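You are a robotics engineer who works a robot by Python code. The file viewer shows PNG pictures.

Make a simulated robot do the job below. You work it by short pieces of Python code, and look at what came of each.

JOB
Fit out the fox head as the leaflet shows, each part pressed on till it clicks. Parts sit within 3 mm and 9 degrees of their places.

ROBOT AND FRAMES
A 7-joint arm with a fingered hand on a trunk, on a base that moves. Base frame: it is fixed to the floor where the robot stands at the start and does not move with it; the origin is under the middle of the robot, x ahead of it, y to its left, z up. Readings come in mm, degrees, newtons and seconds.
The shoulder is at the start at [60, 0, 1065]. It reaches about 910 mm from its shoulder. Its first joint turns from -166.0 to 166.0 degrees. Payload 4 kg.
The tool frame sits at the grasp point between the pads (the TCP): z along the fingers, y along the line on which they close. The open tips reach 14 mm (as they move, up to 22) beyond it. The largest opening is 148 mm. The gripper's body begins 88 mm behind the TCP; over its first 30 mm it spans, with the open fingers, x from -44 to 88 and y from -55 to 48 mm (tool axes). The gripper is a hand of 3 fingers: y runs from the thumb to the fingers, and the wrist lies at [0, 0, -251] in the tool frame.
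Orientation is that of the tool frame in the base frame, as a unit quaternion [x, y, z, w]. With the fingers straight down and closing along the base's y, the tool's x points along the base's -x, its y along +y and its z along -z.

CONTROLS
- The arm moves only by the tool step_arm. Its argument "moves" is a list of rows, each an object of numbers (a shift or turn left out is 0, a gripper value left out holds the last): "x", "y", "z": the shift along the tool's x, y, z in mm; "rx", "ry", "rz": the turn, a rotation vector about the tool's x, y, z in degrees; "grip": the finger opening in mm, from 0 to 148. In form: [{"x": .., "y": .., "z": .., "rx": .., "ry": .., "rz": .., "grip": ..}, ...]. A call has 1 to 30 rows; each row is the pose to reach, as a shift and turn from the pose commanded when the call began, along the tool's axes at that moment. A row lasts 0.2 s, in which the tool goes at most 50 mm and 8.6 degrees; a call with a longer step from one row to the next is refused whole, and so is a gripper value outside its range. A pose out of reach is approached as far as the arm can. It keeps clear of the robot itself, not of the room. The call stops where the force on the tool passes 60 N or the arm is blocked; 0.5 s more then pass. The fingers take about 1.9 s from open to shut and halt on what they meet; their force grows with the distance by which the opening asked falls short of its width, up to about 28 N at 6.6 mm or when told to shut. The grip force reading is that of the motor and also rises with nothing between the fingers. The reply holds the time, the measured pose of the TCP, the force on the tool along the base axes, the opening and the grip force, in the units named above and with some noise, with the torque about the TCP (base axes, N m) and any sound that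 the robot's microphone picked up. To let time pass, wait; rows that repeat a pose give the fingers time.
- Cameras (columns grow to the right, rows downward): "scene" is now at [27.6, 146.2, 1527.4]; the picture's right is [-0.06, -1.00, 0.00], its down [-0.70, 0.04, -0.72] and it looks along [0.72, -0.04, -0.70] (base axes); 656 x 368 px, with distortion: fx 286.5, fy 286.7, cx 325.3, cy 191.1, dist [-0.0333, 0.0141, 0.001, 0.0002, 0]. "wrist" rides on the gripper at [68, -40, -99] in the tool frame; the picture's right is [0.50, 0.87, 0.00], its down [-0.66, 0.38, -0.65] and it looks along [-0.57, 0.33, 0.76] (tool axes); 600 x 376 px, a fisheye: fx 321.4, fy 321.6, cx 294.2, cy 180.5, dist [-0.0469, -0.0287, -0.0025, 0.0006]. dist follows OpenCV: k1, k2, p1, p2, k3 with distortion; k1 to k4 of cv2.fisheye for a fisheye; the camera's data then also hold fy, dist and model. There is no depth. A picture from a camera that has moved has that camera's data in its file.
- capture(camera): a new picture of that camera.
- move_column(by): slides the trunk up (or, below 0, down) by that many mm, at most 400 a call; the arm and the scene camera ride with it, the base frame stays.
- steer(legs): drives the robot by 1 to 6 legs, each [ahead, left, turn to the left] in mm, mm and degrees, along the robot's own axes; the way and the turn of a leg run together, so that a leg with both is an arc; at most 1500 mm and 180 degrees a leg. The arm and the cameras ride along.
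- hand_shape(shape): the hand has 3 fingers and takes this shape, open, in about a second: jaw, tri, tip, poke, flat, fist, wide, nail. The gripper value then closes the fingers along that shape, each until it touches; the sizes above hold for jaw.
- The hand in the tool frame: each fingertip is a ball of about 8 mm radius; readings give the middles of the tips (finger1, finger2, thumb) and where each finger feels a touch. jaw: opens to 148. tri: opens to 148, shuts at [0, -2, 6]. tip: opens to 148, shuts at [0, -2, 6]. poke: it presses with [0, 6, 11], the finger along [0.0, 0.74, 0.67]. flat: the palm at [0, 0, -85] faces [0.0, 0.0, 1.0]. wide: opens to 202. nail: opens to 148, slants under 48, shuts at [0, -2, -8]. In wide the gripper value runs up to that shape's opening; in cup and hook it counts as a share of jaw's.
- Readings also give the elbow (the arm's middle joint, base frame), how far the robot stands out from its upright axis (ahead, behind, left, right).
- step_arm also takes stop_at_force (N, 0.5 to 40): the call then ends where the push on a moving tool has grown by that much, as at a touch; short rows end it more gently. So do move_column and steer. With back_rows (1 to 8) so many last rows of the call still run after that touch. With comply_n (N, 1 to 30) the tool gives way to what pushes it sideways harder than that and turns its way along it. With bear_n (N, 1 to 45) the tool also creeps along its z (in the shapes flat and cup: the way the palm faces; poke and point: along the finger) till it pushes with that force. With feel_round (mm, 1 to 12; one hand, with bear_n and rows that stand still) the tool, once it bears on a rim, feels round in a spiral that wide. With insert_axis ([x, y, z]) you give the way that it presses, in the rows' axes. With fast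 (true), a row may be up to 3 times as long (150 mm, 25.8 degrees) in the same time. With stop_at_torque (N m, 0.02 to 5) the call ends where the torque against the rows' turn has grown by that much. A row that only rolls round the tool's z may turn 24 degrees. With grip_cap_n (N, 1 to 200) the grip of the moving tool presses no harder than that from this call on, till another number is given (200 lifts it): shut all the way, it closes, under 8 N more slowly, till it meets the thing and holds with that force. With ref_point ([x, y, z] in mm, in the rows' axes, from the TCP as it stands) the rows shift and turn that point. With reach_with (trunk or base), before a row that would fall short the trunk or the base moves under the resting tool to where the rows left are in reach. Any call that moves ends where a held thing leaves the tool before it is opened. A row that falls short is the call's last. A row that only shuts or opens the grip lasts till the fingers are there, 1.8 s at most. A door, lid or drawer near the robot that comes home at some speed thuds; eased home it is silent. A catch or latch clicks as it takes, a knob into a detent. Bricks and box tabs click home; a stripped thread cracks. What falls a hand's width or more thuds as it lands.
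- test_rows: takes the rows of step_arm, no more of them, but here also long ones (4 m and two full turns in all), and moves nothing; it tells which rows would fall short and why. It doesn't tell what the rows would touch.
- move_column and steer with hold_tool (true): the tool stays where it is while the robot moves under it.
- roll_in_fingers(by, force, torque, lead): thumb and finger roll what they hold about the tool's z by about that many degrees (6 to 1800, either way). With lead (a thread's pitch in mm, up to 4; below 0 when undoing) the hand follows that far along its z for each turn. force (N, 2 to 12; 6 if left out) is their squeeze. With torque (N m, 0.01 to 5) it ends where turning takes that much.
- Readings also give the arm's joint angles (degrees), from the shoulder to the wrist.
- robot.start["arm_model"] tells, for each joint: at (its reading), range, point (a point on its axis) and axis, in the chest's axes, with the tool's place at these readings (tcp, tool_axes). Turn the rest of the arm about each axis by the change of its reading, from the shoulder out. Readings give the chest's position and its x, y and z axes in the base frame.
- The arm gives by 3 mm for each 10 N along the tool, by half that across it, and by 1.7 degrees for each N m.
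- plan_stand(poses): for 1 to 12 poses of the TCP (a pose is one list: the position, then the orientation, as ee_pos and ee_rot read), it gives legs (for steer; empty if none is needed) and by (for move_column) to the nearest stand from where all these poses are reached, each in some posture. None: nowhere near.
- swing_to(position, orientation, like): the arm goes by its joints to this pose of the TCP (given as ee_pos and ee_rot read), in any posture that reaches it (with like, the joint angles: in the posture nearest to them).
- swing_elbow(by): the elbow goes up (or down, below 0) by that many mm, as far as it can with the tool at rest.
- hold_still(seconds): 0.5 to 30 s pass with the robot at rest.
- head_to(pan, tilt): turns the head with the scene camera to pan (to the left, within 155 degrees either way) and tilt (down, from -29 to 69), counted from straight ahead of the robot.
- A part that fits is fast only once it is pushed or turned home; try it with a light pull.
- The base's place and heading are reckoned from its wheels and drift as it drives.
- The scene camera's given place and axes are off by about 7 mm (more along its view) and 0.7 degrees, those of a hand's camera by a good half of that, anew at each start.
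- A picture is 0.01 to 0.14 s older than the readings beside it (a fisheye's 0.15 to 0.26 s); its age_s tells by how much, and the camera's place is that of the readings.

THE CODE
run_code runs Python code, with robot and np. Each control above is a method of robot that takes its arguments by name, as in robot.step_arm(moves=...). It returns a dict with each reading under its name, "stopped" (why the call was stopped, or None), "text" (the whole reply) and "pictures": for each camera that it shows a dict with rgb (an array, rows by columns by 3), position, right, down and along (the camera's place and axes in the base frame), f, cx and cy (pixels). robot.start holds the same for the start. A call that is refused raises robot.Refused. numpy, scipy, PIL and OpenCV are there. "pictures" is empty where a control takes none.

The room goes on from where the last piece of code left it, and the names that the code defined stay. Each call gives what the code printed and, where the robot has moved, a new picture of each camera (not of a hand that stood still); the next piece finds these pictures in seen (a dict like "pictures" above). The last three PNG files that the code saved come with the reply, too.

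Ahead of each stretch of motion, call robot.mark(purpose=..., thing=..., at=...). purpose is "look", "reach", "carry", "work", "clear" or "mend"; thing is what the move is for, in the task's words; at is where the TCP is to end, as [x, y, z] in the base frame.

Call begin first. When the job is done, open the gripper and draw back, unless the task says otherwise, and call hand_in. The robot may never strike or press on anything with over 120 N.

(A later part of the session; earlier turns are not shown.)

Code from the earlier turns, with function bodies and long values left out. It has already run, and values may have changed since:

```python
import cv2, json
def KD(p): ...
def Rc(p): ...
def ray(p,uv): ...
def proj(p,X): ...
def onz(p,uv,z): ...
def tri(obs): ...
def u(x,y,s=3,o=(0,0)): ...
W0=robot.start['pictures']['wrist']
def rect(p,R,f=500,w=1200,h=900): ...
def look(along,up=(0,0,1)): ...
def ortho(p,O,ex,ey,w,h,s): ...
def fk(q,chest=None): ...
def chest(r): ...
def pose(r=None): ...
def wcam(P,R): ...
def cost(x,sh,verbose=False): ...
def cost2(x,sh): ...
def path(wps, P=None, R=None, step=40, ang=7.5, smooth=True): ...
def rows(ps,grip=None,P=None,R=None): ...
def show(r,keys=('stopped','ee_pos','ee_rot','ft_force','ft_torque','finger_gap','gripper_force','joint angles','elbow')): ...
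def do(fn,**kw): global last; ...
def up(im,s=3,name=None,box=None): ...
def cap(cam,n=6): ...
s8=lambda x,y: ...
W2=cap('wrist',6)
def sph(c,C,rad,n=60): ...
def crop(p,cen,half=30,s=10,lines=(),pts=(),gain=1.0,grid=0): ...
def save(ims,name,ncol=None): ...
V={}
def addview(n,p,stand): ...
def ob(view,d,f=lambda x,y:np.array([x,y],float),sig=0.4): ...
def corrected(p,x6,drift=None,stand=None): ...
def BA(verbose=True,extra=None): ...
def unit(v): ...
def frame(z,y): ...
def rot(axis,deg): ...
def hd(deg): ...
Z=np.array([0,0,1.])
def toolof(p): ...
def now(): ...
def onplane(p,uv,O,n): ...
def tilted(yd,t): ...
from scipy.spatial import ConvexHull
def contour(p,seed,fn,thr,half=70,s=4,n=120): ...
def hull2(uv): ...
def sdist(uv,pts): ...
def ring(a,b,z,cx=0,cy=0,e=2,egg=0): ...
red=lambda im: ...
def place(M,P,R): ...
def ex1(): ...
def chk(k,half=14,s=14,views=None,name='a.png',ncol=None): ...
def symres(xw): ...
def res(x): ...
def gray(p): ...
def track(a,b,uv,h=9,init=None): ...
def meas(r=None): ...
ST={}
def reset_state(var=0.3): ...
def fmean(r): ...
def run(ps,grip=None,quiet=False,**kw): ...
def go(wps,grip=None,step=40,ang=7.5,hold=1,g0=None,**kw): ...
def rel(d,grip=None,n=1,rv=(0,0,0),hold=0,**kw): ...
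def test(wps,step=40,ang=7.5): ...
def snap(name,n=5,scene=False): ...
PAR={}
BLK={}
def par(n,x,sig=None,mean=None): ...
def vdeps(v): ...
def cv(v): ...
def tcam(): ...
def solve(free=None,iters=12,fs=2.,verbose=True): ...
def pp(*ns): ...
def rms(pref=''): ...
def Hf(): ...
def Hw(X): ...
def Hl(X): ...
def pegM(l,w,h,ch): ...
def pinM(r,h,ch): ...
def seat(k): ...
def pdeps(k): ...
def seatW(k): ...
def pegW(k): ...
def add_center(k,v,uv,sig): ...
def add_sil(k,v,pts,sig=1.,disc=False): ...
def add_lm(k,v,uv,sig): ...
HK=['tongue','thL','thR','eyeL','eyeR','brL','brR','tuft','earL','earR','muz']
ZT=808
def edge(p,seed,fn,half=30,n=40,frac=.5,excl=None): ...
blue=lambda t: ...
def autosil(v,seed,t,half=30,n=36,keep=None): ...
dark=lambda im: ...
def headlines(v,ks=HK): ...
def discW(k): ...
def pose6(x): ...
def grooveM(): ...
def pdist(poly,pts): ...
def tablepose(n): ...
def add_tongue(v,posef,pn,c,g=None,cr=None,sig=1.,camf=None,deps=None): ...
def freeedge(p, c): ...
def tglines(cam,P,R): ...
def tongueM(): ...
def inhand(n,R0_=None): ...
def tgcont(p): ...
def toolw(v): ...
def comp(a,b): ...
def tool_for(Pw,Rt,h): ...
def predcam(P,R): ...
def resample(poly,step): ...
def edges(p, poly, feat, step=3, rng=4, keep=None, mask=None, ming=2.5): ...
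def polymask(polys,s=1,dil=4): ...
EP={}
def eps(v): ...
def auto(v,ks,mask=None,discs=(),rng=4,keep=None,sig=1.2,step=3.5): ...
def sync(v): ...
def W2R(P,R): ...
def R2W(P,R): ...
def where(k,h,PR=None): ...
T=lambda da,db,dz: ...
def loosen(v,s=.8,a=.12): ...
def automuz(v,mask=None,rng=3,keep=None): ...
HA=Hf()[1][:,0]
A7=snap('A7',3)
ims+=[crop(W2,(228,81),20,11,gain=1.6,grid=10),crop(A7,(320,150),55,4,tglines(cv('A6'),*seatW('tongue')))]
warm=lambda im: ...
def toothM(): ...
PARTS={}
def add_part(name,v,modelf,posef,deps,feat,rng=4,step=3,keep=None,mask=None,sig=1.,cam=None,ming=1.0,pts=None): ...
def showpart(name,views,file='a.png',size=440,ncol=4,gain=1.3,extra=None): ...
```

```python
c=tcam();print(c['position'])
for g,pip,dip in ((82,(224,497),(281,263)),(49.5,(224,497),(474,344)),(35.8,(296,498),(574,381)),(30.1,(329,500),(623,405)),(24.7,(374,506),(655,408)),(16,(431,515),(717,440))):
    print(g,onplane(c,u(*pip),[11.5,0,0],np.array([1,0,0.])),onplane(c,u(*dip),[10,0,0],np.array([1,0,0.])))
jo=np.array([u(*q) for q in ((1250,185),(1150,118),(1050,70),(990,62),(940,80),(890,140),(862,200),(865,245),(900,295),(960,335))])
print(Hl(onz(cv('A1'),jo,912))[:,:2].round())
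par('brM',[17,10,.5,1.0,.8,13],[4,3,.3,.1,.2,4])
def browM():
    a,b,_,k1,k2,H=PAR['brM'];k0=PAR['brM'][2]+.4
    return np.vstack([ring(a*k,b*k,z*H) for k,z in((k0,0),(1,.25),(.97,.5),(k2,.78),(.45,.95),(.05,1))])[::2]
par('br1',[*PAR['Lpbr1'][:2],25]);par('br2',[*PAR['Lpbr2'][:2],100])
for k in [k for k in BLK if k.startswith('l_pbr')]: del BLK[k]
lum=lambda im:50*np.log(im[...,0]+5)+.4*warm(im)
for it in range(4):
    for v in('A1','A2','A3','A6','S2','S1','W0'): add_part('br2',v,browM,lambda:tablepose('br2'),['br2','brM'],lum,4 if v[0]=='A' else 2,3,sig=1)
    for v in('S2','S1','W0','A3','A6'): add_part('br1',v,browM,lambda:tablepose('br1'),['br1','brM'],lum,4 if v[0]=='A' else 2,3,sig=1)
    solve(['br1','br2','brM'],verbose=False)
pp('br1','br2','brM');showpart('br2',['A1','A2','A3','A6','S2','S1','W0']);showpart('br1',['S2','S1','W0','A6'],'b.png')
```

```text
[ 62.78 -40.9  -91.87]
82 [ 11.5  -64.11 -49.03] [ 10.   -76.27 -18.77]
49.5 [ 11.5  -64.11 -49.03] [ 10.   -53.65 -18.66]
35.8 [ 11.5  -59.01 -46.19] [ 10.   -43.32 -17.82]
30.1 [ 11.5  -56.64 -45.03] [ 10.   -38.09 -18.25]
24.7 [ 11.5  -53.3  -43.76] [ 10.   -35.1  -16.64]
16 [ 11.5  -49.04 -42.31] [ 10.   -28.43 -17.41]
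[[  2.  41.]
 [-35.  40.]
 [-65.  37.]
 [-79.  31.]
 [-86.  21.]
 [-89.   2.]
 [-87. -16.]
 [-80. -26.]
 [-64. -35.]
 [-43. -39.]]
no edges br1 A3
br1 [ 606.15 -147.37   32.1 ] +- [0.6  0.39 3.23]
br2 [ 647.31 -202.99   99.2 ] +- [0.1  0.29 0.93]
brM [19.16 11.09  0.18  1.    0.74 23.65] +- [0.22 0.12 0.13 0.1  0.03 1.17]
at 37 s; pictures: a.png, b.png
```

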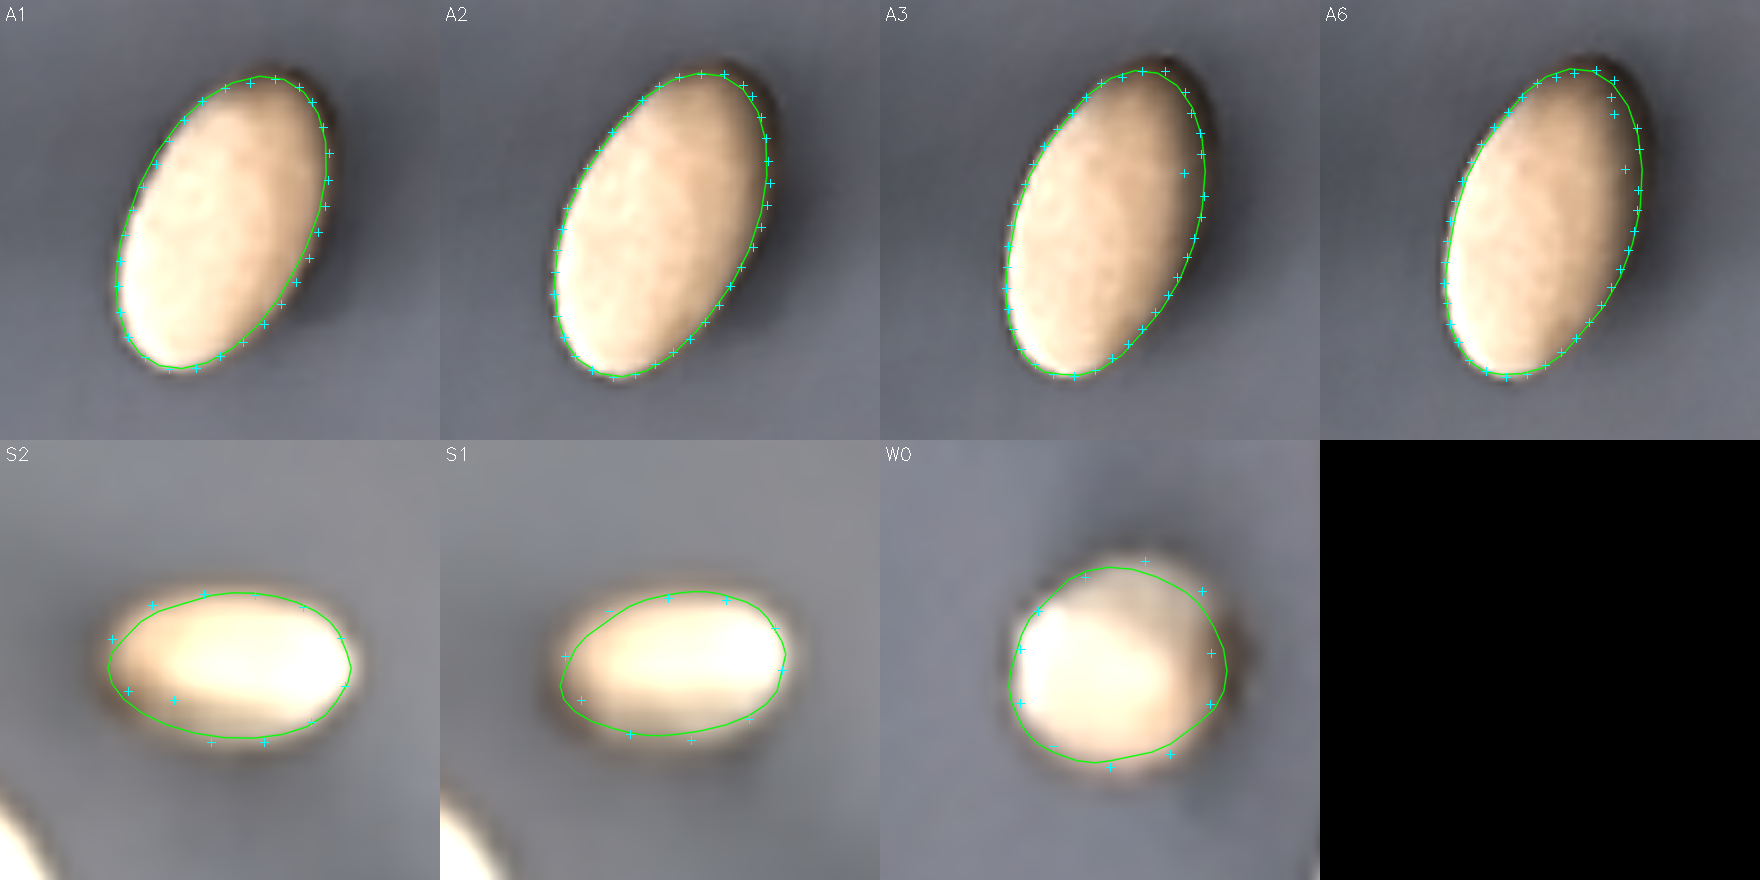

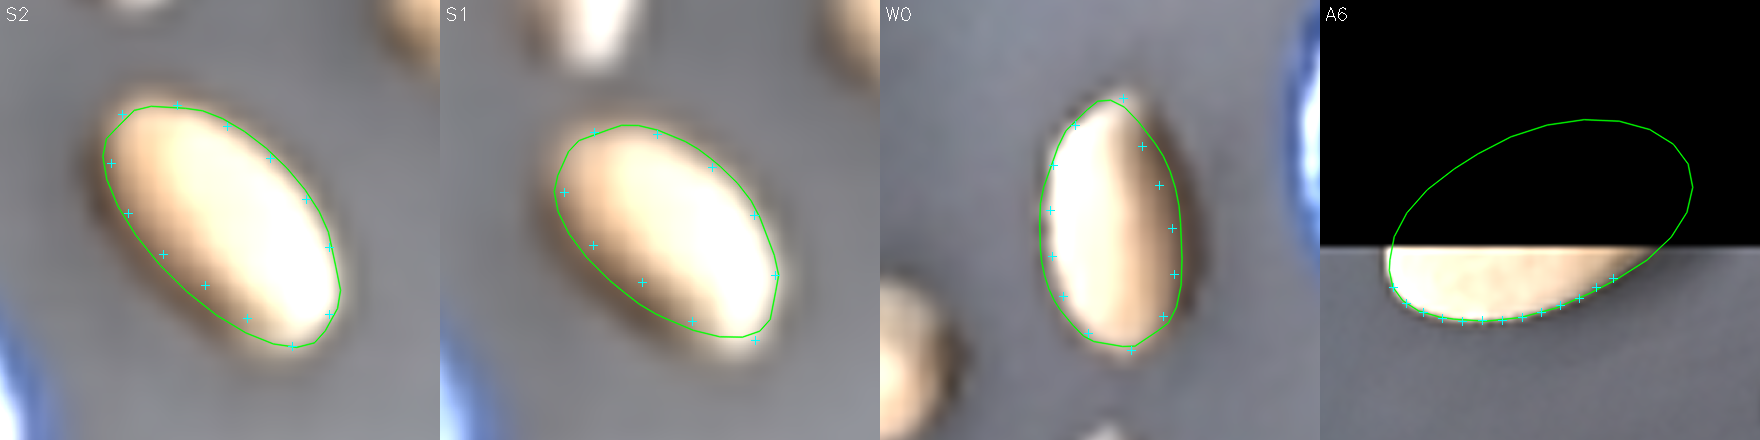

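```python
from scipy.spatial import cKDTree
def fingerpts(r):
    rs=[8,16,24.7,30.1,35.8,49.5,82]
    pip=(np.interp(r,rs,[45,49,53.3,56.6,59,64.1,64.1]),np.interp(r,rs,[-41.5,-42.3,-43.8,-45,-46.2,-49,-49]))
    dip=(np.interp(r,rs,[22,28.4,35.1,38.5,43.3,53.7,76.3]),-18)
    return np.array([(r+1.5,5.3,9.7),(*dip,10.5),(*pip,12.5),(33,-98,11)])
def handsph(gap):
    r=gap/2+7;f=fingerpts(r);o=[];lab=[]
    for nm,ang in(('f1',30),('f2',150),('th',-90)):
        for i in range(3):
            for t in np.linspace(0,1,5):
                q=f[i]*(1-t)+f[i+1]*t;o.append([*(hd(ang)*q[0]+Z*q[1]),q[2]]);lab.append(nm+str(i))
    for z in(-98,-112,-126):
        for a in range(0,360,20): o.append([*(hd(a)*38+Z*z),10]);lab.append('body')
    for z in np.arange(-150,-260,-20): o.append([0,0,z,42]);lab.append('wrist')
    o.append([68,-40,-99,21]);lab.append('cam')
    return np.array(o),lab
def surf(X,d=3):
    h=ConvexHull(X);o=[]
    for s in h.simplices:
        a,b,c=X[s];n=int(max(np.linalg.norm(b-a),np.linalg.norm(c-a),np.linalg.norm(c-b))/d)+1
        i,j=np.meshgrid(np.arange(n+1),np.arange(n+1));m=i+j<=n;o.append(a+np.outer(i[m]/n,b-a)+np.outer(j[m]/n,c-a))
    o=np.vstack(o);_,ix=np.unique((o/(d*.7)).round(),axis=0,return_index=True);return o[ix]
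par('skull',[100,-15,115,105,100,2.6],[15,10,15,10,10,.5])
def skullM():
    a,z,A,B,C,e=PAR['skull'];o=[]
    for ph in np.linspace(-1.5,1.5,25):
        k=abs(np.cos(ph))**(2/e);o.append(ring(A*k,B*k,z+C*np.sign(ph)*abs(np.sin(ph))**(2/e),a,0,e))
    o=np.vstack(o);o[:,0]=np.maximum(o[:,0],0);return o
sk=np.array([(411,168),(413,155),(419,143),(428,135),(442,129.5),(456,128),(468,130),(495,152),(498,162),(499,170),(497,178),(491,190),(482,200),(470,205),(455,206.8),(440,206.5),(430,204)])
sk1=np.array([(348,128),(350,110),(372,96),(384,95),(414,115),(416,126),(414,138),(408,150),(398,159),(385,162.5),(373,163)])
ska=np.array([u(*q) for q in((1155,300),(1250,190),(1340,135),(1400,127),(1520,160),(1650,250),(1740,380),(1783,520),(1760,700),(1680,825),(1330,980),(1220,945),(1120,850),(1060,720),(1040,620))])
BLK['skull']=(['skull'],lambda:np.r_[sdist(proj(cv('S2'),Hw(skullM())),sk),sdist(proj(cv('S1'),Hw(skullM())),sk1),sdist(proj(cv('A1'),Hw(skullM())),ska)/3])
solve(['skull']);pp('skull');rms('skull')
jl=np.array([(30,41),(0,41),(-35,40),(-64,36),(-79,29),(-87,18),(-89,0)]);jl=np.vstack([jl,jl*[1,-1]])
OB={}
def setob(n,X,d=3): OB[n]=cKDTree(surf(np.array(X,float),d))
setob('skull',Hw(skullM()),5);setob('jaw',Hw(np.vstack([np.c_[jl,np.full(len(jl),z)] for z in(-104.3,-124)])))
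for k in HK: setob('peg_'+k,pegW(k),2)
setob('tongue',place(tongueM(),*seatW('tongue')),2)
setob('br1',place(browM(),*tablepose('br1')));setob('br2',place(browM(),*tablepose('br2')))
setob('to1',place(toothM(),*tablepose('to1')),2);setob('to2',place(toothM(),*tablepose('to2')),2)
def clear(P,R,gap,skip=(),n=4):
    S,lab=handsph(gap);X=place(S[:,:3],P,R);o=[]
    for k,t in OB.items():
        if k in skip: continue
        d=t.query(X)[0]-S[:,3];i=d.argmin();o.append((round(float(d[i]),1),k,lab[i]))
    d=X[:,2]-S[:,3]-ZT;o.append((round(float(d.min()),1),'mat',lab[d.argmin()]))
    return sorted(o)[:n]
def down(head_deg,t=0): return tilted(hd(PAR['H'][3]+head_deg),t)
Pt=tablepose('to1')[0]
for a in range(-40,100,10): print(a,clear(Pt+Z*18,down(a),28,('to1',)))
for k in('thR','thL'):
  for a in range(-60,100,10): print(k,a,clear(seatW(k)[0]+Z*18,down(a),21,('peg_'+k,)))
```

```text
cost 10.1 iters 5 N 6
skull [ 81.85 -28.47 108.52 109.72 104.78   2.57] +- [1.4  1.32 3.65 1.76 2.16 0.14]
{'skull': 0.4}
-40 [(0.4, 'jaw', 'f12'), (2.6, 'br1', 'th0'), (3.0, 'mat', 'f10'), (7.5, 'br2', 'f20')]
-30 [(-0.2, 'br1', 'th0'), (3.0, 'mat', 'f10'), (3.1, 'jaw', 'f12'), (9.5, 'br2', 'f20')]
-20 [(-1.9, 'br1', 'th0'), (3.0, 'mat', 'f10'), (7.9, 'jaw', 'f12'), (12.2, 'br2', 'f20')]
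-10 [(-2.0, 'br1', 'th0'), (3.0, 'mat', 'f10'), (8.3, 'jaw', 'body'), (15.7, 'br2', 'f20')]
0 [(-0.6, 'br1', 'th0'), (3.0, 'mat', 'f10'), (8.1, 'jaw', 'body'), (19.8, 'br2', 'f20')]
10 [(1.8, 'br1', 'th0'), (3.0, 'mat', 'f10'), (8.3, 'jaw', 'body'), (23.2, 'peg_thR', 'body')]
20 [(3.0, 'mat', 'f10'), (5.0, 'br1', 'th0'), (8.1, 'jaw', 'body'), (21.3, 'br2', 'th0')]
30 [(3.0, 'mat', 'f10'), (8.3, 'jaw', 'body'), (8.7, 'br1', 'th0'), (17.5, 'br2', 'th0')]
40 [(3.0, 'mat', 'f10'), (8.1, 'jaw', 'body'), (12.5, 'br1', 'th0'), (13.6, 'br2', 'th0')]
50 [(3.0, 'jaw', 'f22'), (3.0, 'mat', 'f10'), (10.3, 'br2', 'th0'), (13.7, 'br1', 'f10')]
60 [(-0.5, 'jaw', 'f22'), (3.0, 'mat', 'f10'), (8.0, 'br2', 'th0'), (9.8, 'br1', 'f10')]
70 [(-0.7, 'jaw', 'f22'), (3.0, 'mat', 'f10'), (6.0, 'br1', 'f10'), (7.1, 'br2', 'th0')]
80 [(0.4, 'jaw', 'f22'), (2.6, 'br1', 'f10'), (3.0, 'mat', 'f10'), (7.5, 'br2', 'th0')]
90 [(-0.2, 'br1', 'f10'), (3.0, 'mat', 'f10'), (3.1, 'jaw', 'f22'), (9.5, 'br2', 'th0')]
thR -60 [(-9.0, 'peg_muz', 'f11'), (-2.8, 'peg_eyeL', 'cam'), (-1.6, 'tongue', 'f10'), (3.0, 'jaw', 'f10')]
thR -50 [(-10.5, 'peg_muz', 'f11'), (-4.2, 'tongue', 'f10'), (3.0, 'jaw', 'f10'), (5.0, 'skull', 'f11')]
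thR -40 [(-9.7, 'peg_muz', 'f11'), (-6.5, 'tongue', 'f10'), (3.0, 'jaw', 'f10'), (3.9, 'peg_tongue', 'f10')]
thR -30 [(-7.9, 'tongue', 'f10'), (-7.8, 'peg_muz', 'f11'), (3.0, 'jaw', 'th0'), (3.0, 'peg_tongue', 'f10')]
thR -20 [(-8.2, 'tongue', 'f10'), (-4.1, 'peg_muz', 'f11'), (3.0, 'jaw', 'f10'), (3.5, 'peg_tongue', 'f10')]
thR -10 [(-7.6, 'tongue', 'f10'), (1.9, 'peg_muz', 'f11'), (3.0, 'jaw', 'f10'), (5.1, 'peg_tongue', 'f10')]
thR 0 [(-5.7, 'tongue', 'f10'), (3.0, 'jaw', 'f20'), (7.5, 'peg_tongue', 'f10'), (10.1, 'peg_muz', 'f11')]
thR 10 [(-3.2, 'tongue', 'f10'), (3.0, 'jaw', 'th0'), (10.2, 'peg_thL', 'f10'), (10.2, 'peg_tongue', 'f10')]
thR 20 [(-0.6, 'tongue', 'f10'), (3.0, 'jaw', 'f10'), (8.8, 'peg_thL', 'f10'), (12.4, 'peg_eyeR', 'body')]
thR 30 [(2.4, 'tongue', 'f10'), (3.0, 'jaw', 'f10'), (8.4, 'peg_thL', 'f10'), (10.2, 'peg_eyeR', 'f22')]
thR 40 [(3.0, 'jaw', 'f20'), (4.6, 'tongue', 'f20'), (6.1, 'peg_muz', 'f21'), (7.3, 'skull', 'f21')]
thR 50 [(-1.7, 'peg_muz', 'f21'), (1.4, 'tongue', 'f20'), (3.0, 'jaw', 'f20'), (5.1, 'skull', 'f21')]
thR 60 [(-9.0, 'peg_muz', 'f21'), (-1.6, 'tongue', 'f20'), (3.0, 'jaw', 'f20'), (4.3, 'skull', 'f21')]
thR 70 [(-10.5, 'peg_muz', 'f21'), (-4.2, 'tongue', 'f20'), (3.0, 'jaw', 'f20'), (5.0, 'skull', 'f21')]
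thR 80 [(-9.7, 'peg_muz', 'f21'), (-6.5, 'tongue', 'f20'), (3.0, 'jaw', 'f20'), (3.9, 'peg_tongue', 'f20')]
thR 90 [(-7.9, 'tongue', 'f20'), (-7.8, 'peg_muz', 'f21'), (3.0, 'jaw', 'f10'), (3.0, 'peg_tongue', 'f20')]
thL -60 [(-9.0, 'peg_muz', 'f11'), (-1.6, 'tongue', 'f10'), (3.0, 'jaw', 'f10'), (4.2, 'skull', 'f11')]
thL -50 [(-1.7, 'peg_muz', 'f11'), (1.4, 'tongue', 'f10'), (3.0, 'jaw', 'f10'), (5.1, 'skull', 'f11')]
thL -40 [(3.0, 'jaw', 'f20'), (4.5, 'tongue', 'f10'), (6.1, 'peg_muz', 'f11'), (7.2, 'skull', 'f11')]
thL -30 [(2.4, 'tongue', 'f20'), (3.0, 'jaw', 'f20'), (8.4, 'peg_thR', 'f20'), (10.2, 'peg_eyeL', 'f12')]
thL -20 [(-0.6, 'tongue', 'f20'), (3.0, 'jaw', 'f20'), (8.8, 'peg_thR', 'f20'), (12.5, 'peg_eyeL', 'body')]
thL -10 [(-3.3, 'tongue', 'f20'), (3.0, 'jaw', 'f20'), (10.2, 'peg_thR', 'f20'), (10.2, 'peg_tongue', 'f20')]
thL 0 [(-5.7, 'tongue', 'f20'), (3.0, 'jaw', 'f10'), (7.5, 'peg_tongue', 'f20'), (10.1, 'peg_muz', 'f21')]
thL 10 [(-7.4, 'tongue', 'f20'), (1.9, 'peg_muz', 'f21'), (3.0, 'jaw', 'f10'), (5.1, 'peg_tongue', 'f20')]
thL 20 [(-8.2, 'tongue', 'f20'), (-4.1, 'peg_muz', 'f21'), (3.0, 'jaw', 'f20'), (3.5, 'peg_tongue', 'f20')]
thL 30 [(-7.9, 'tongue', 'f20'), (-7.7, 'peg_muz', 'f21'), (3.0, 'jaw', 'f20'), (3.0, 'peg_tongue', 'f20')]
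thL 40 [(-9.7, 'peg_muz', 'f21'), (-6.5, 'tongue', 'f20'), (3.0, 'jaw', 'f20'), (3.9, 'peg_tongue', 'f20')]
thL 50 [(-10.5, 'peg_muz', 'f21'), (-4.2, 'tongue', 'f20'), (3.0, 'jaw', 'f20'), (5.0, 'skull', 'f21')]
thL 60 [(-9.0, 'peg_muz', 'f21'), (-1.6, 'tongue', 'f20'), (3.0, 'jaw', 'f20'), (4.2, 'skull', 'f21')]
thL 70 [(-1.7, 'peg_muz', 'f21'), (1.4, 'tongue', 'f20'), (3.0, 'jaw', 'f20'), (5.1, 'skull', 'f21')]
thL 80 [(3.0, 'jaw', 'th0'), (4.5, 'tongue', 'f20'), (6.1, 'peg_muz', 'f21'), (7.2, 'skull', 'f21')]
thL 90 [(2.4, 'tongue', 'th0'), (3.0, 'jaw', 'th0'), (8.4, 'peg_thR', 'th0'), (10.2, 'peg_eyeL', 'f22')]
at 37 s; pictures: none, as the robot has not moved
```

```python
def check(wps,gap,skip=(),step=10,held=None):
    ps=path(wps,ST['P'],ST['R'],step,3);best={}
    for i,(p,r) in enumerate(ps):
        p,r=R2W(p,r)
        for d,k,l in clear(p,r,gap,skip,6):
            if k not in best or d<best[k][0]: best[k]=(d,l,i)
        if held is not None:
            X=place(held,p,r)
            for k,t in OB.items():
                if k in skip: continue
                d=round(float(t.query(X)[0].min()),1)
                if 'H'+k not in best or d<best['H'+k][0]: best['H'+k]=(d,'held',i)
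    print(len(ps),sorted([(v[0],k,v[1],v[2]) for k,v in best.items()])[:6])
Pn=ST['P'].copy();Rn=ST['R'].copy();Rt=down(35)
wps=[(Pn+Z*12-HA*8,Rn),(Pn+Z*24-HA*45,Rn),(Pt+Z*125,Rt),(Pt+Z*62,Rt)]
check(wps,35)
robot.mark(purpose='clear',thing='tongue',at=(Pn+Z*24-HA*45).tolist())
r=rel([0,0,-1],grip=35,hold=0,quiet=True)
r=go(wps[:2],step=15,hold=0)
robot.mark(purpose='reach',thing='tooth',at=(Pt+Z*18).tolist())
r=go(wps[2:],grip=29,step=22,hold=2)
B1=snap('B1',scene=True)
save(crop(B1,(300,188),(200,188),4,[hull2(proj(cv('B1'),place(toothM(),*tablepose('to1'))))[0]]+[hull2(proj(cv('B1'),place(browM(),*tablepose(k))))[0] for k in('br1','br2')]),'a.png')
```

```text
23 [(6.1, 'jaw', 'f21', 22), (6.4, 'peg_muz', 'f20', 0), (7.6, 'tongue', 'f10', 0), (8.4, 'peg_eyeR', 'f22', 0), (11.6, 'peg_eyeL', 'f12', 0), (12.5, 'skull', 'body', 0)]
{'stopped': None, 'ee_pos': [703.9, -117.2, 962.1], 'ee_rot': [0.634, 0.772, 0.03, 0.049], 'ft_force': [0.3, -0.6, 1.0], 'ft_torque': [0.0, 0.02, -0.02], 'finger_gap': 34.9, 'gripper_force': 0.2, 'joint angles': [-99.5, -49.8, -104.8, 96.3, -52.6, 68.4, 3.4], 'elbow': [358.4, -161.5, 1275.3]}
["joints allow a turn about the tool's z of: [190.0, -180.0]"]
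err [ 1.88  0.31 -0.33] [-0.08 -0.06  0.03] tips [[22.3, 12.6, 5.9], [-21.3, 12.1, 4.6], [0.0, -25.6, 6.1]]
{'stopped': None, 'ee_pos': [654.1, -145.7, 869.4], 'ee_rot': [0.388, 0.922, 0.0, -0.001], 'ft_force': [-0.7, 0.2, -0.4], 'ft_torque': [0.03, 0.0, -0.04], 'finger_gap': 28.5, 'gripper_force': 0.1, 'joint angles': [-95.6, -60.4, -107.7, 101.9, -62.5, 68.9, -27.7], 'elbow': [349.0, -202.2, 1221.5]}
['mean force: [0.17, -0.24, -0.22]', "joints allow a turn about the tool's z of: [220.0, -150.0]"]
err [ 0.16 -0.2  -0.66] [0.09 0.07 0.18] tips [[19.9, 11.1, 5.5], [-18.9, 10.7, 6.0], [0.3, -22.5, 5.7]]
at 41 s; pictures: scene, wrist, a.png
```

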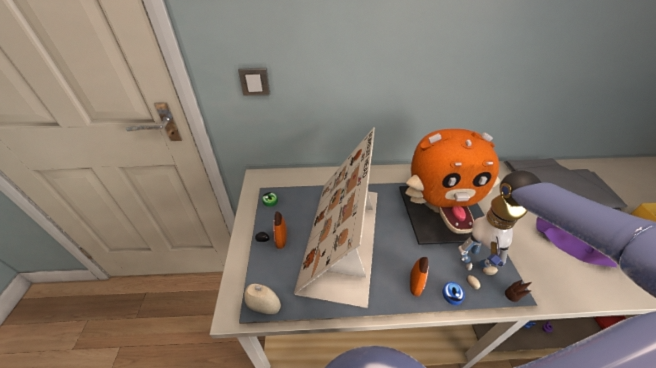

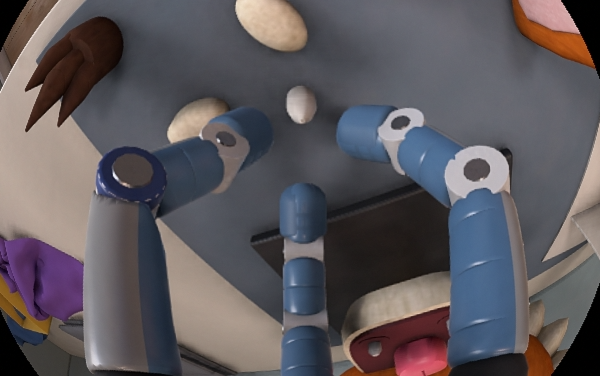

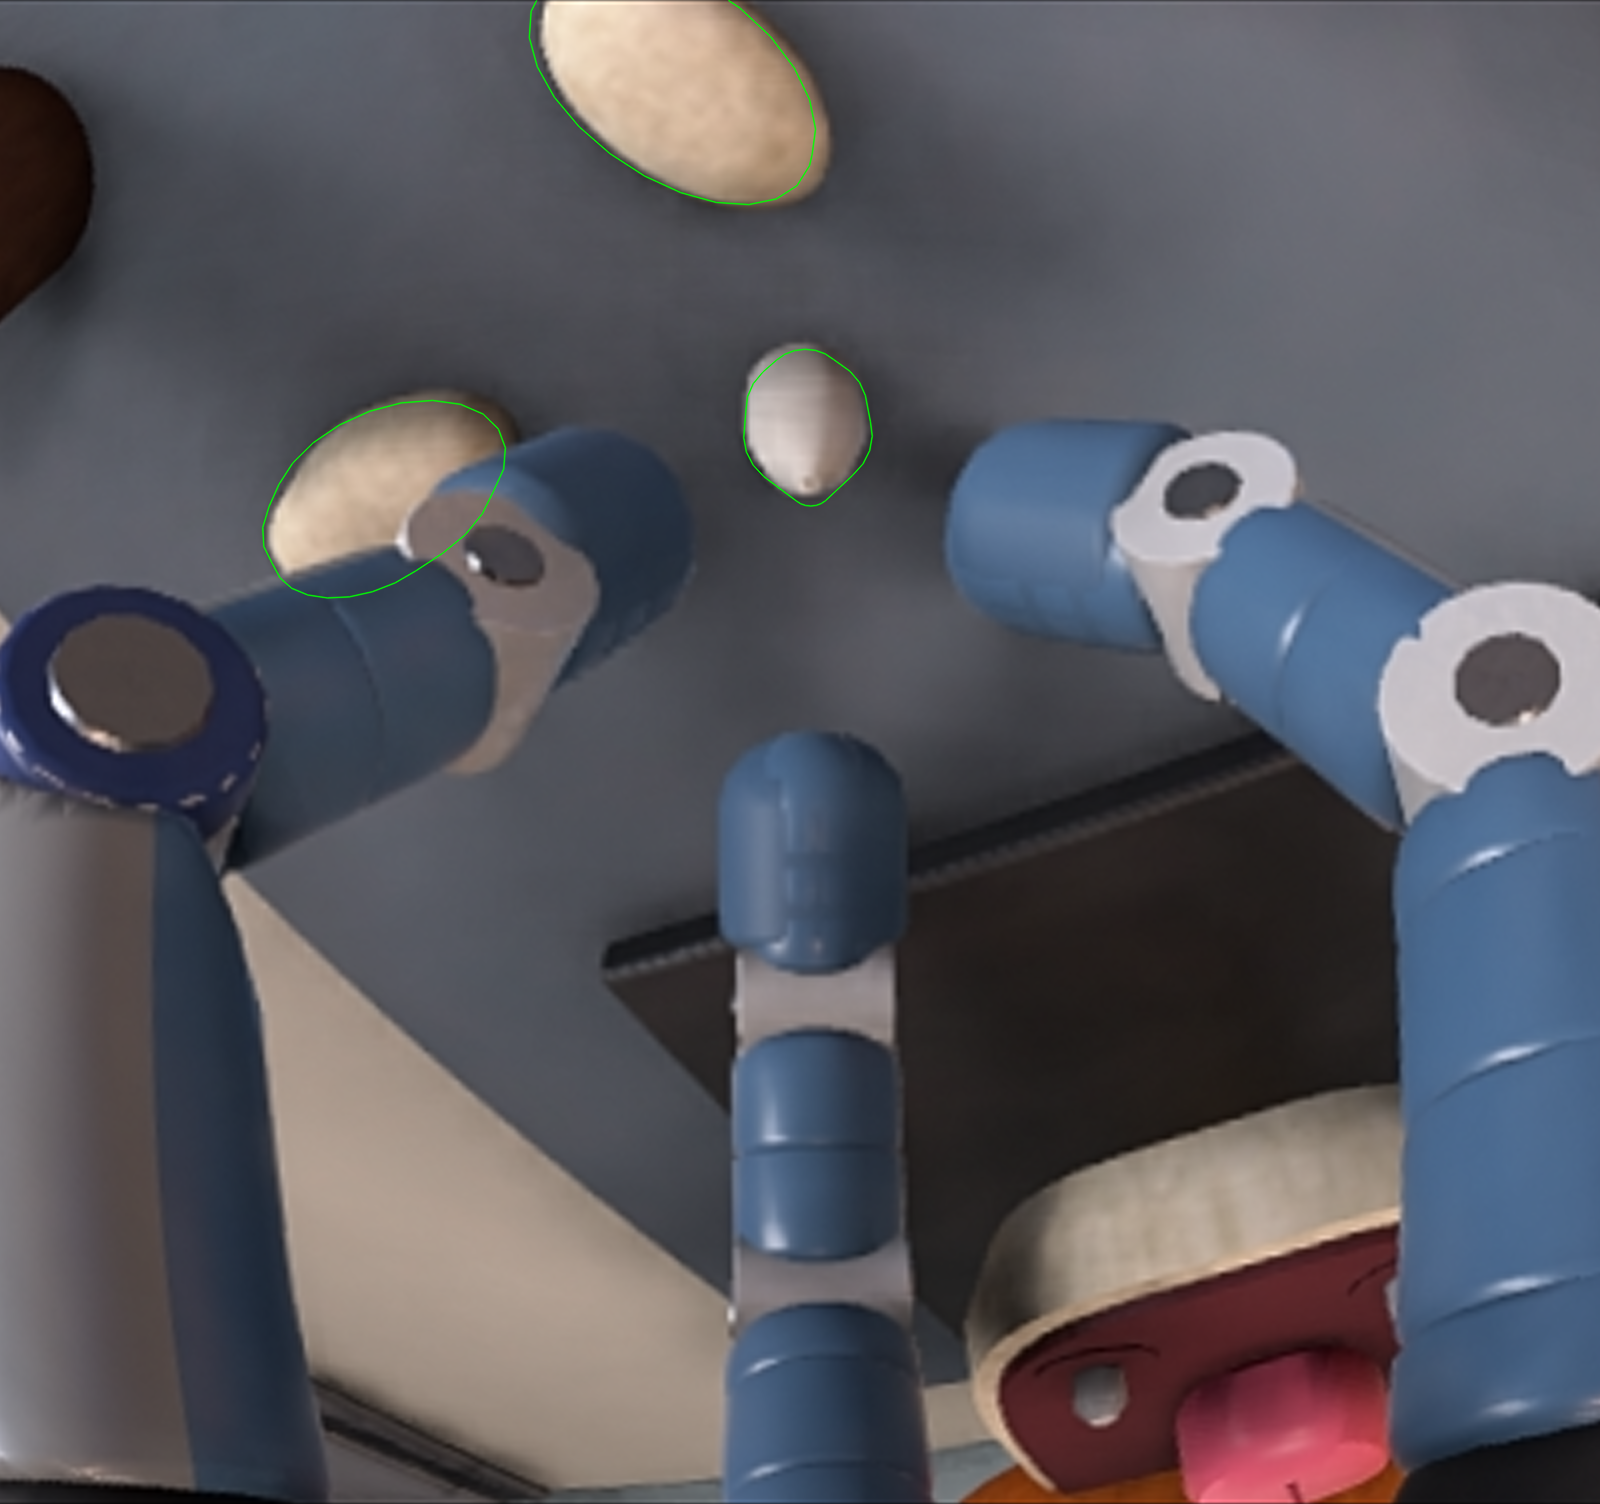

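```python
warm2=lambda im:600*np.minimum((im[...,0]-im[...,2])/(im.sum(-1)+25),0.003)
loosen('B1');loosen('A6')
add_lm('plFR','B1',(100+604/4-.4,968/4-.4),.8)
for it in range(2):
    auto('B1',['thR'],None,(),3)
    for v in('A1','A3','A6','B1'): add_part('to1',v,toothM,lambda:tablepose('to1'),['to1','toM'],warm2,3,2.5)
    for v in('S2','S1','W0'): add_part('to1',v,toothM,lambda:tablepose('to1'),['to1','toM'],warm2,2,2.5,sig=1.5)
    add_part('to2','W2',toothM,lambda:tablepose('to2'),['to2','toM'],warm2,3,2.5,sig=2)
    for v in('A1','A2','A3','A6','S2','S1','W0','B1'): add_part('br2',v,browM,lambda:tablepose('br2'),['br2','brM'],warm2,4 if v[0] in'AB' else 2,4,keep=(lambda x,y:y<101+(222-x)*.75 and y<135) if v=='B1' else None,sig=1.3)
    for v in('S2','S1','W0','B1','A6'): add_part('br1',v,browM,lambda:tablepose('br1'),['br1','brM'],warm2,5 if v[0] in'AB' else 2,4,sig=1.3)
    solve()
pp('w','to1','toM','br1','br2','brM','vB1');showpart('to1',['A1','A3','A6','B1']);showpart('br2',['A1','A6','S2','B1'],'b.png')
```

```text
no edges br2 S2
no edges br2 S1
no edges br1 S1
cost 352.0 iters 12 N 281
cost 369.6 iters 6 N 281
w [-3.63 -2.37  8.61 -0.32  0.08  0.39] +- [0.32 0.54 0.6  0.08 0.08 0.08]
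to1 [ 652.99 -145.41   -0.06] +- [0.52 0.52 0.99]
toM [ 7.51  8.58  8.14  5.87  3.05 25.99] +- [0.25 0.14 0.18 0.52 1.39 1.62]
br1 [ 606.04 -146.45   27.99] +- [0.62 0.56 1.24]
br2 [ 648.   -202.05   98.86] +- [0.55 0.64 1.05]
brM [21.17 12.76  0.49  1.    0.82 22.1 ] +- [0.27 0.14 0.02 0.1  0.03 1.7 ]
vB1 [-0.32  0.27 -0.31  0.04 -0.05  0.01] +- [0.51 0.5  0.53 0.11 0.11 0.1 ]
at 41 s; pictures: a.png, b.png
```

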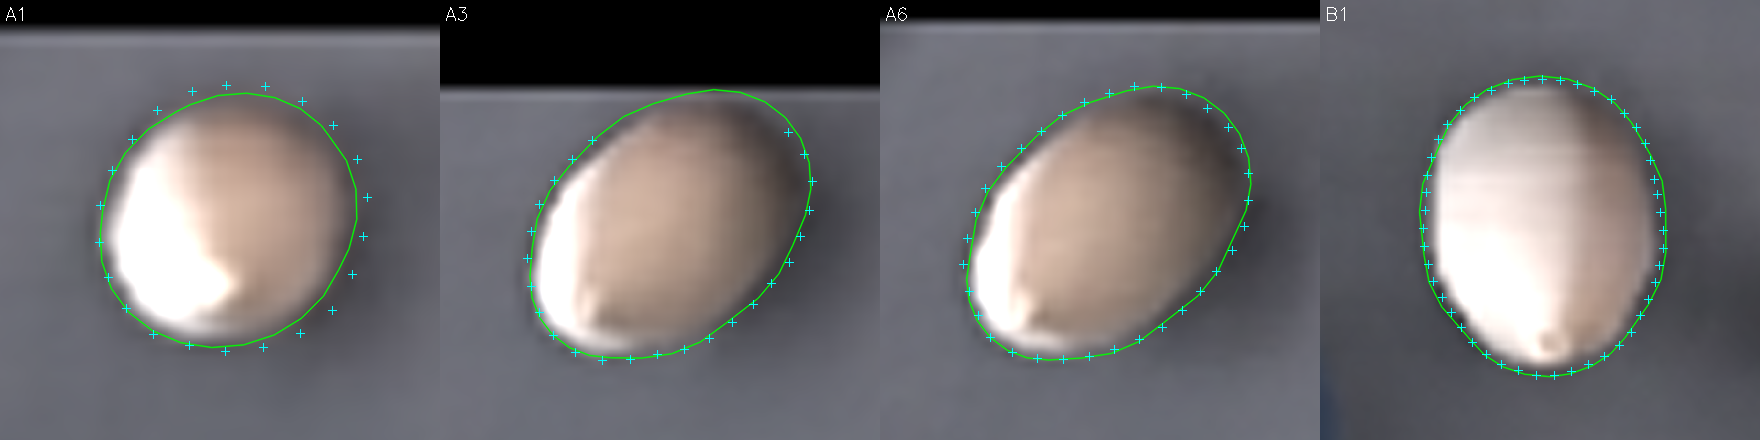

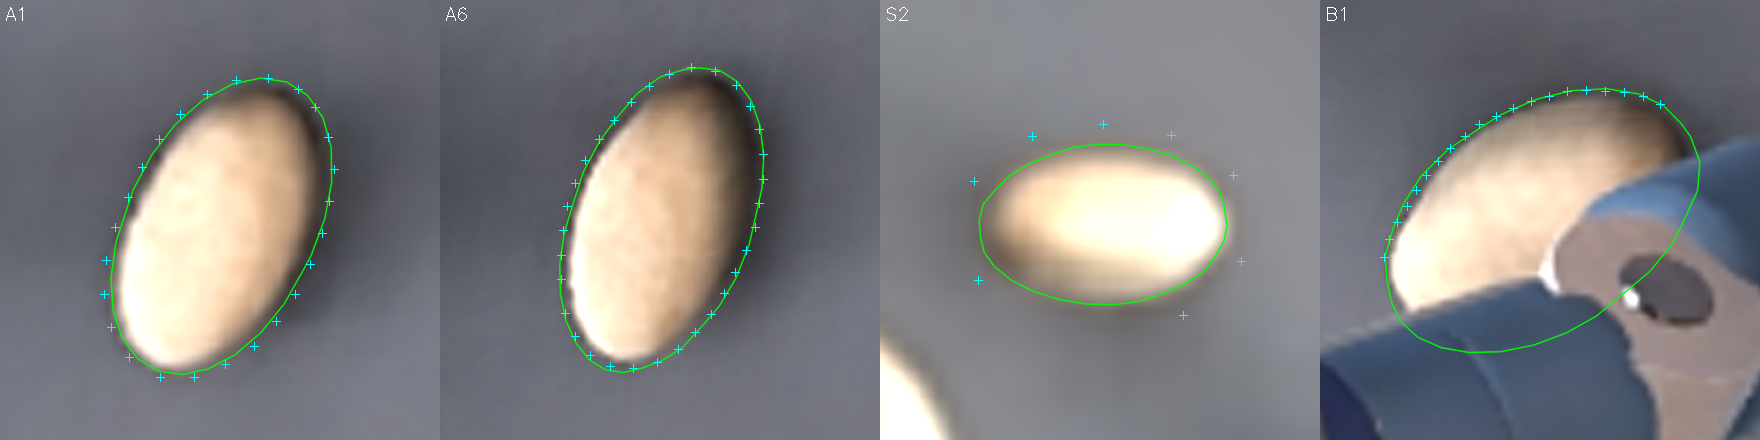

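```python
par('bias',[.5,1.2],[.3,.4])
def add_part(name,v,modelf,posef,deps,feat,rng=4,step=3,keep=None,mask=None,sig=1.,cam=None,ming=1.0,pts=None,bias=None):
    camf=(lambda:cv(v)) if cam is None else cam
    e=edges(V[v]['p'],hull2(proj(camf(),place(modelf(),*posef())))[0],feat,step,rng,keep,mask,ming) if pts is None else np.array(pts,float)
    PARTS[name,v]=(modelf,posef,camf,e);BLK.pop('p_%s_%s'%(name,v),None)
    if len(e)<3: print('no edges',name,v);return
    bf=(lambda:PAR['bias'][1]) if (feat is warm2 and bias is None) else (lambda:bias or 0)
    BLK['p_%s_%s'%(name,v)]=((vdeps(v) if cam is None else ['w'])+deps+['bias'],lambda:(sdist(proj(camf(),place(modelf(),*posef())),e)-bf())/sig)
def add_sil(k,v,pts,sig=1.,disc=False):
    pts=np.array(pts,float);b=0 if k.startswith('eye') else 1
    BLK['%s_%s_%s'%('disc' if disc else 'sil',k,v)]=(vdeps(v)+['H','bias']+pdeps(k),lambda:(sdist(proj(cv(v),discW(k) if disc else pegW(k)),pts)-b*PAR['bias'][0])/sig)
for (v,k),e in list(EP.items()):
    if k[0]!='d': add_sil(k,v,e,1.5 if k=='muz' else 1.2)
for k in [k for k in BLK if k.startswith('p_') and k[-2:] in('S1','S2','W0')]: del BLK[k]
for it in range(2):
    for v in('A1','A3','A6','B1'): add_part('to1',v,toothM,lambda:tablepose('to1'),['to1','toM'],warm2,3,2.5)
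    add_part('to2','W2',toothM,lambda:tablepose('to2'),['to2','toM'],warm2,3,2.5,sig=2)
    for v in('A1','A2','A3','A6','B1'): add_part('br2',v,browM,lambda:tablepose('br2'),['br2','brM'],warm2,4,4,keep=(lambda x,y:y<101+(222-x)*.75 and y<135) if v=='B1' else None,sig=1.3)
    for v in('B1','A6'): add_part('br1',v,browM,lambda:tablepose('br1'),['br1','brM'],warm2,5,4,sig=1.3)
    solve()
pp('w','bias','H','jaw','thS','to1','toM','br1','br2','brM','vB1')
sync('B1');Pt=tablepose('to1')[0];Rt=down(35)
check([(Pt+Z*17.5,Rt)],29,('to1',),5)
```

```text
cost 282.1 iters 5 N 283
cost 281.3 iters 2 N 283
w [-3.61 -2.75  8.88 -0.35  0.08  0.41] +- [0.32 0.54 0.62 0.08 0.08 0.08]
bias [0.47 1.26] +- [0.24 0.22]
H [ 788.36 -102.79 1017.76    9.21] +- [0.61 0.46 0.64 0.15]
jaw [ -31.85 -104.57  -66.3    19.04] +- [0.54 0.44 0.34 0.11]
thS [3.03 5.38 1.57] +- [0.13 0.49 0.46]
to1 [ 653.08 -145.58   -0.02] +- [0.52 0.53 0.99]
toM [ 7.15  7.68  7.26  5.2   2.68 23.95] +- [0.28 0.22 0.23 0.52 0.87 1.59]
br1 [ 606.7  -146.63   31.42] +- [0.66 0.57 1.47]
br2 [ 647.98 -202.7    98.94] +- [0.55 0.67 1.17]
brM [19.92 11.77  0.54  1.    0.81 19.52] +- [0.38 0.23 0.02 0.1  0.04 1.82]
vB1 [-0.52 -0.17  0.02  0.   -0.04  0.  ] +- [0.51 0.51 0.56 0.11 0.11 0.1 ]
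9 [(2.5, 'mat', 'f10', 8), (7.1, 'jaw', 'f21', 0), (11.2, 'br1', 'th0', 8), (14.3, 'br2', 'th0', 8), (20.6, 'peg_thR', 'f21', 0), (32.8, 'peg_thL', 'body', 8)]
at 41 s; pictures: none, as the robot has not moved
```

```python
r=go([(Pt+Z*17.3,Rt)],step=10,hold=1,stop_at_force=3)
B2=snap('B2',3)
save(crop(B2,(300,160),(80,80),6,[hull2(proj(cv('B2'),place(toothM(),*tablepose('to1'))))[0],(hull2(proj(tcam(),place(toothM(),np.array([0,0,17.3]),np.diag([1,-1,-1.]))))[0],(255,255,0))]),'a.png')
```

```text
{'stopped': None, 'ee_pos': [652.6, -144.1, 826.8], 'ee_rot': [0.388, 0.922, 0.0, -0.001], 'ft_force': [0.3, -0.2, -0.1], 'ft_torque': [0.02, 0.01, 0.01], 'finger_gap': 28.5, 'gripper_force': 0.1, 'joint angles': [-97.3, -63.8, -111.8, 102.7, -66.7, 65.0, -25.7], 'elbow': [359.8, -208.6, 1201.7]}
["joints allow a turn about the tool's z of: [220.0, -150.0]"]
err [-0.6   1.95  1.83] [ 0.08 -0.07  0.17] tips [[19.9, 11.1, 5.5], [-18.9, 10.7, 6.0], [0.3, -22.5, 5.7]]
at 43 s; pictures: scene, wrist, a.png
```

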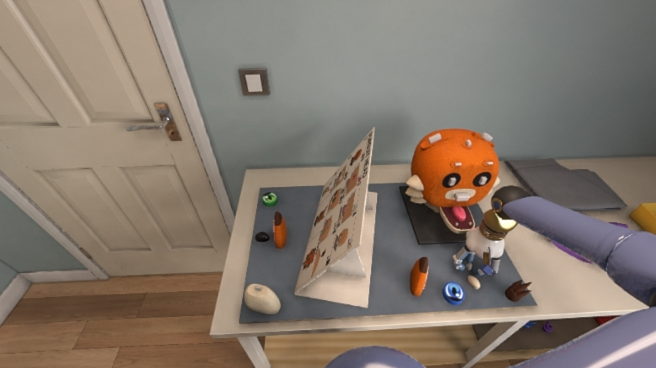

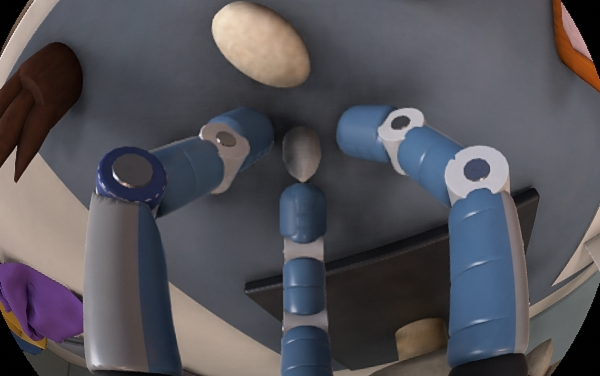

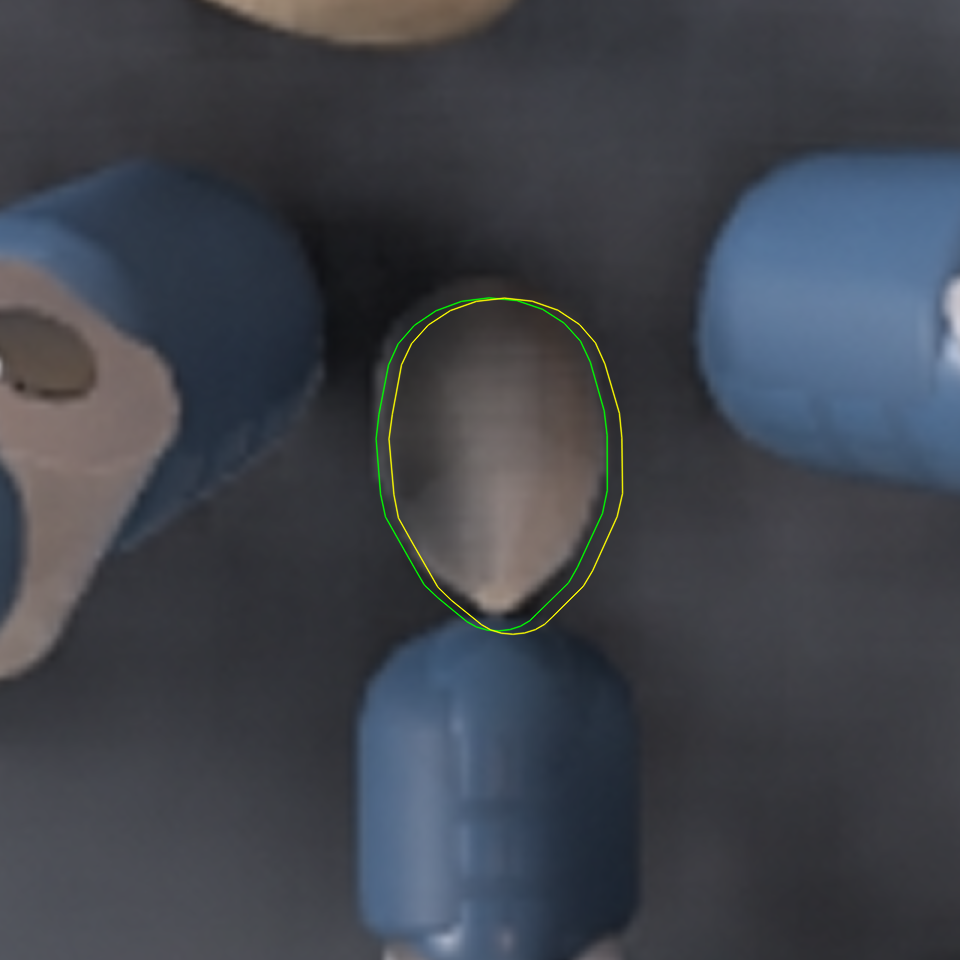

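```python
loosen('B2',1.2,.15)
par('toM',PAR['toM'],[1,1,1,1.5,1,4],[7,7.7,7.3,5.3,2,26])
for it in range(2):
    add_part('to1','B2',toothM,lambda:tablepose('to1'),['to1','toM'],lambda im:60*np.log(im[...,0]+5),4,3,sig=1.3,bias=.3)
    add_part('br1','B2',browM,lambda:tablepose('br1'),['br1','brM'],warm2,5,6,sig=1.3)
    solve()
pp('w','to1','toM','br1','brM','vB2');P,R=toolw('B2');Pt=tablepose('to1')[0];print(P-Pt)
showpart('to1',['B1','B2']);showpart('br1',['B1','B2'],'b.png')
```

```text
cost 289.7 iters 5 N 289
cost 289.7 iters 2 N 289
w [-3.65 -2.7   8.82 -0.35  0.08  0.42] +- [0.32 0.52 0.61 0.08 0.08 0.08]
to1 [ 653.05 -145.68   -0.02] +- [0.51 0.49 0.99]
toM [ 7.27  7.7   7.17  5.07  2.45 23.91] +- [0.2  0.14 0.16 0.36 0.67 1.07]
br1 [ 606.77 -146.59   32.01] +- [0.59 0.53 0.74]
brM [19.63 11.6   0.57  1.    0.78 20.08] +- [0.24 0.19 0.02 0.1  0.02 1.34]
vB2 [-0.01  1.1  -0.91 -0.01  0.04 -0.03] +- [0.53 0.54 0.74 0.14 0.14 0.14]
[-0.    1.11 19.66]
at 43 s; pictures: a.png, b.png
```

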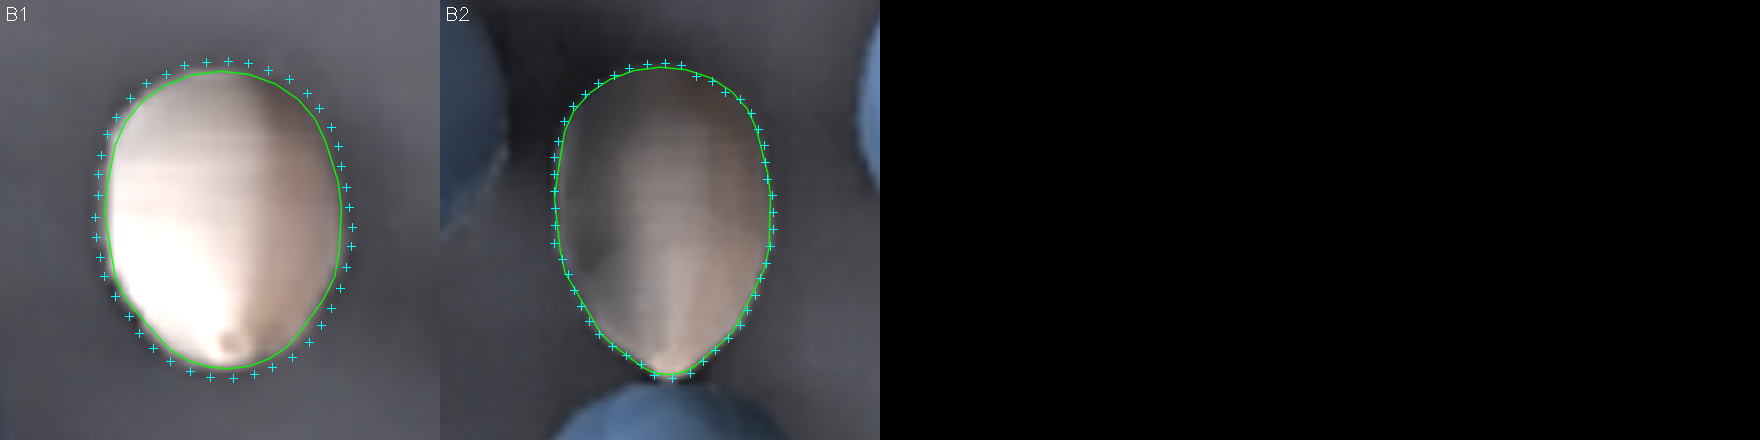

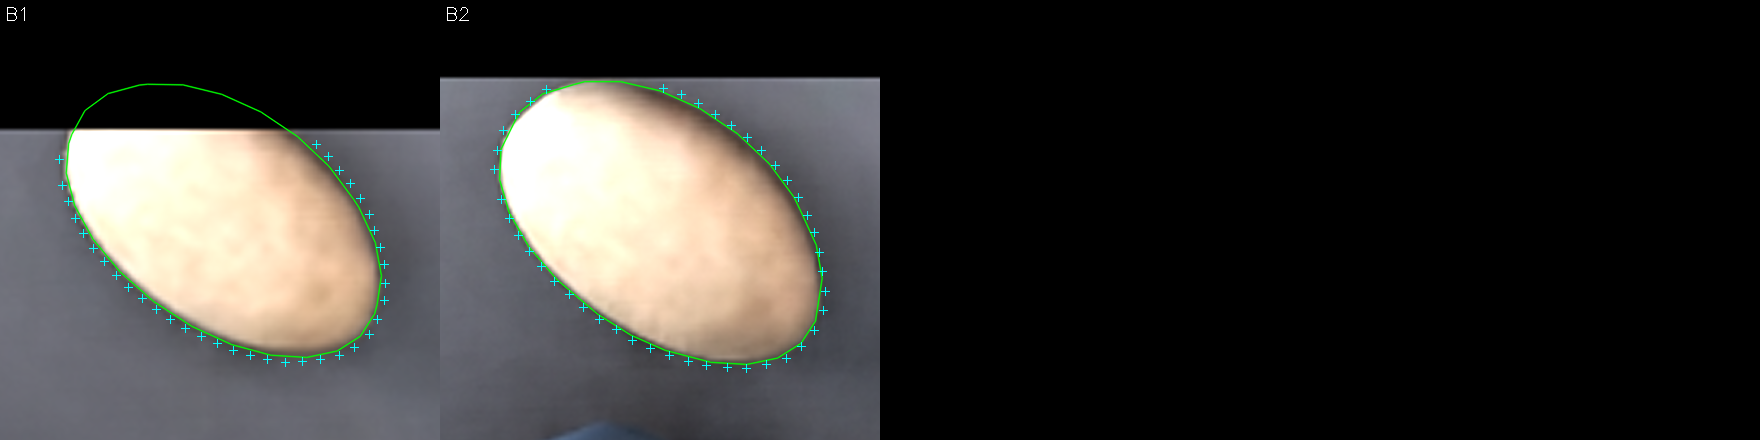

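```python
sync('B2')
r=go([(Pt+Z*17.2,Rt)],hold=0,quiet=True)
r=rel([0,0,0],grip=0,hold=1,grip_cap_n=10)
B3=snap('B3',3)
save(crop(B3,(300,160),(80,80),6,[(hull2(proj(tcam(),place(toothM(),np.array([0,0,17.3]),np.diag([1,-1,-1.]))))[0],(255,255,0))],gain=1.4),'a.png');print(ST['act'][0]-Pt)
```

```text
{'stopped': None, 'ee_pos': [653.9, -144.9, 823.6], 'ee_rot': [0.388, 0.922, 0.0, -0.001], 'ft_force': [-0.3, -0.2, -1.1], 'ft_torque': [0.05, -0.01, 0.03], 'finger_gap': 10.2, 'gripper_force': 9.9, 'joint angles': [-97.4, -64.0, -112.1, 102.6, -66.9, 64.8, -25.7], 'elbow': [359.4, -210.1, 1198.5]}
['mean force: [0.09, -0.31, 0.99]', 'touch: [[6.7, 3.8, 5.9], [-5.5, 3.8, 5.8], [-0.5, -7.4, 6.3]]', "joints allow a turn about the tool's z of: [220.0, -150.0]"]
err [ 0.36  0.75 -0.97] [0.03 0.   0.08] tips [[11.4, 5.8, 6.3], [-10.9, 5.8, 5.9], [0.7, -12.6, 5.2]]
[ 0.54  0.9  16.29]
at 45 s; pictures: scene, wrist, a.png
```

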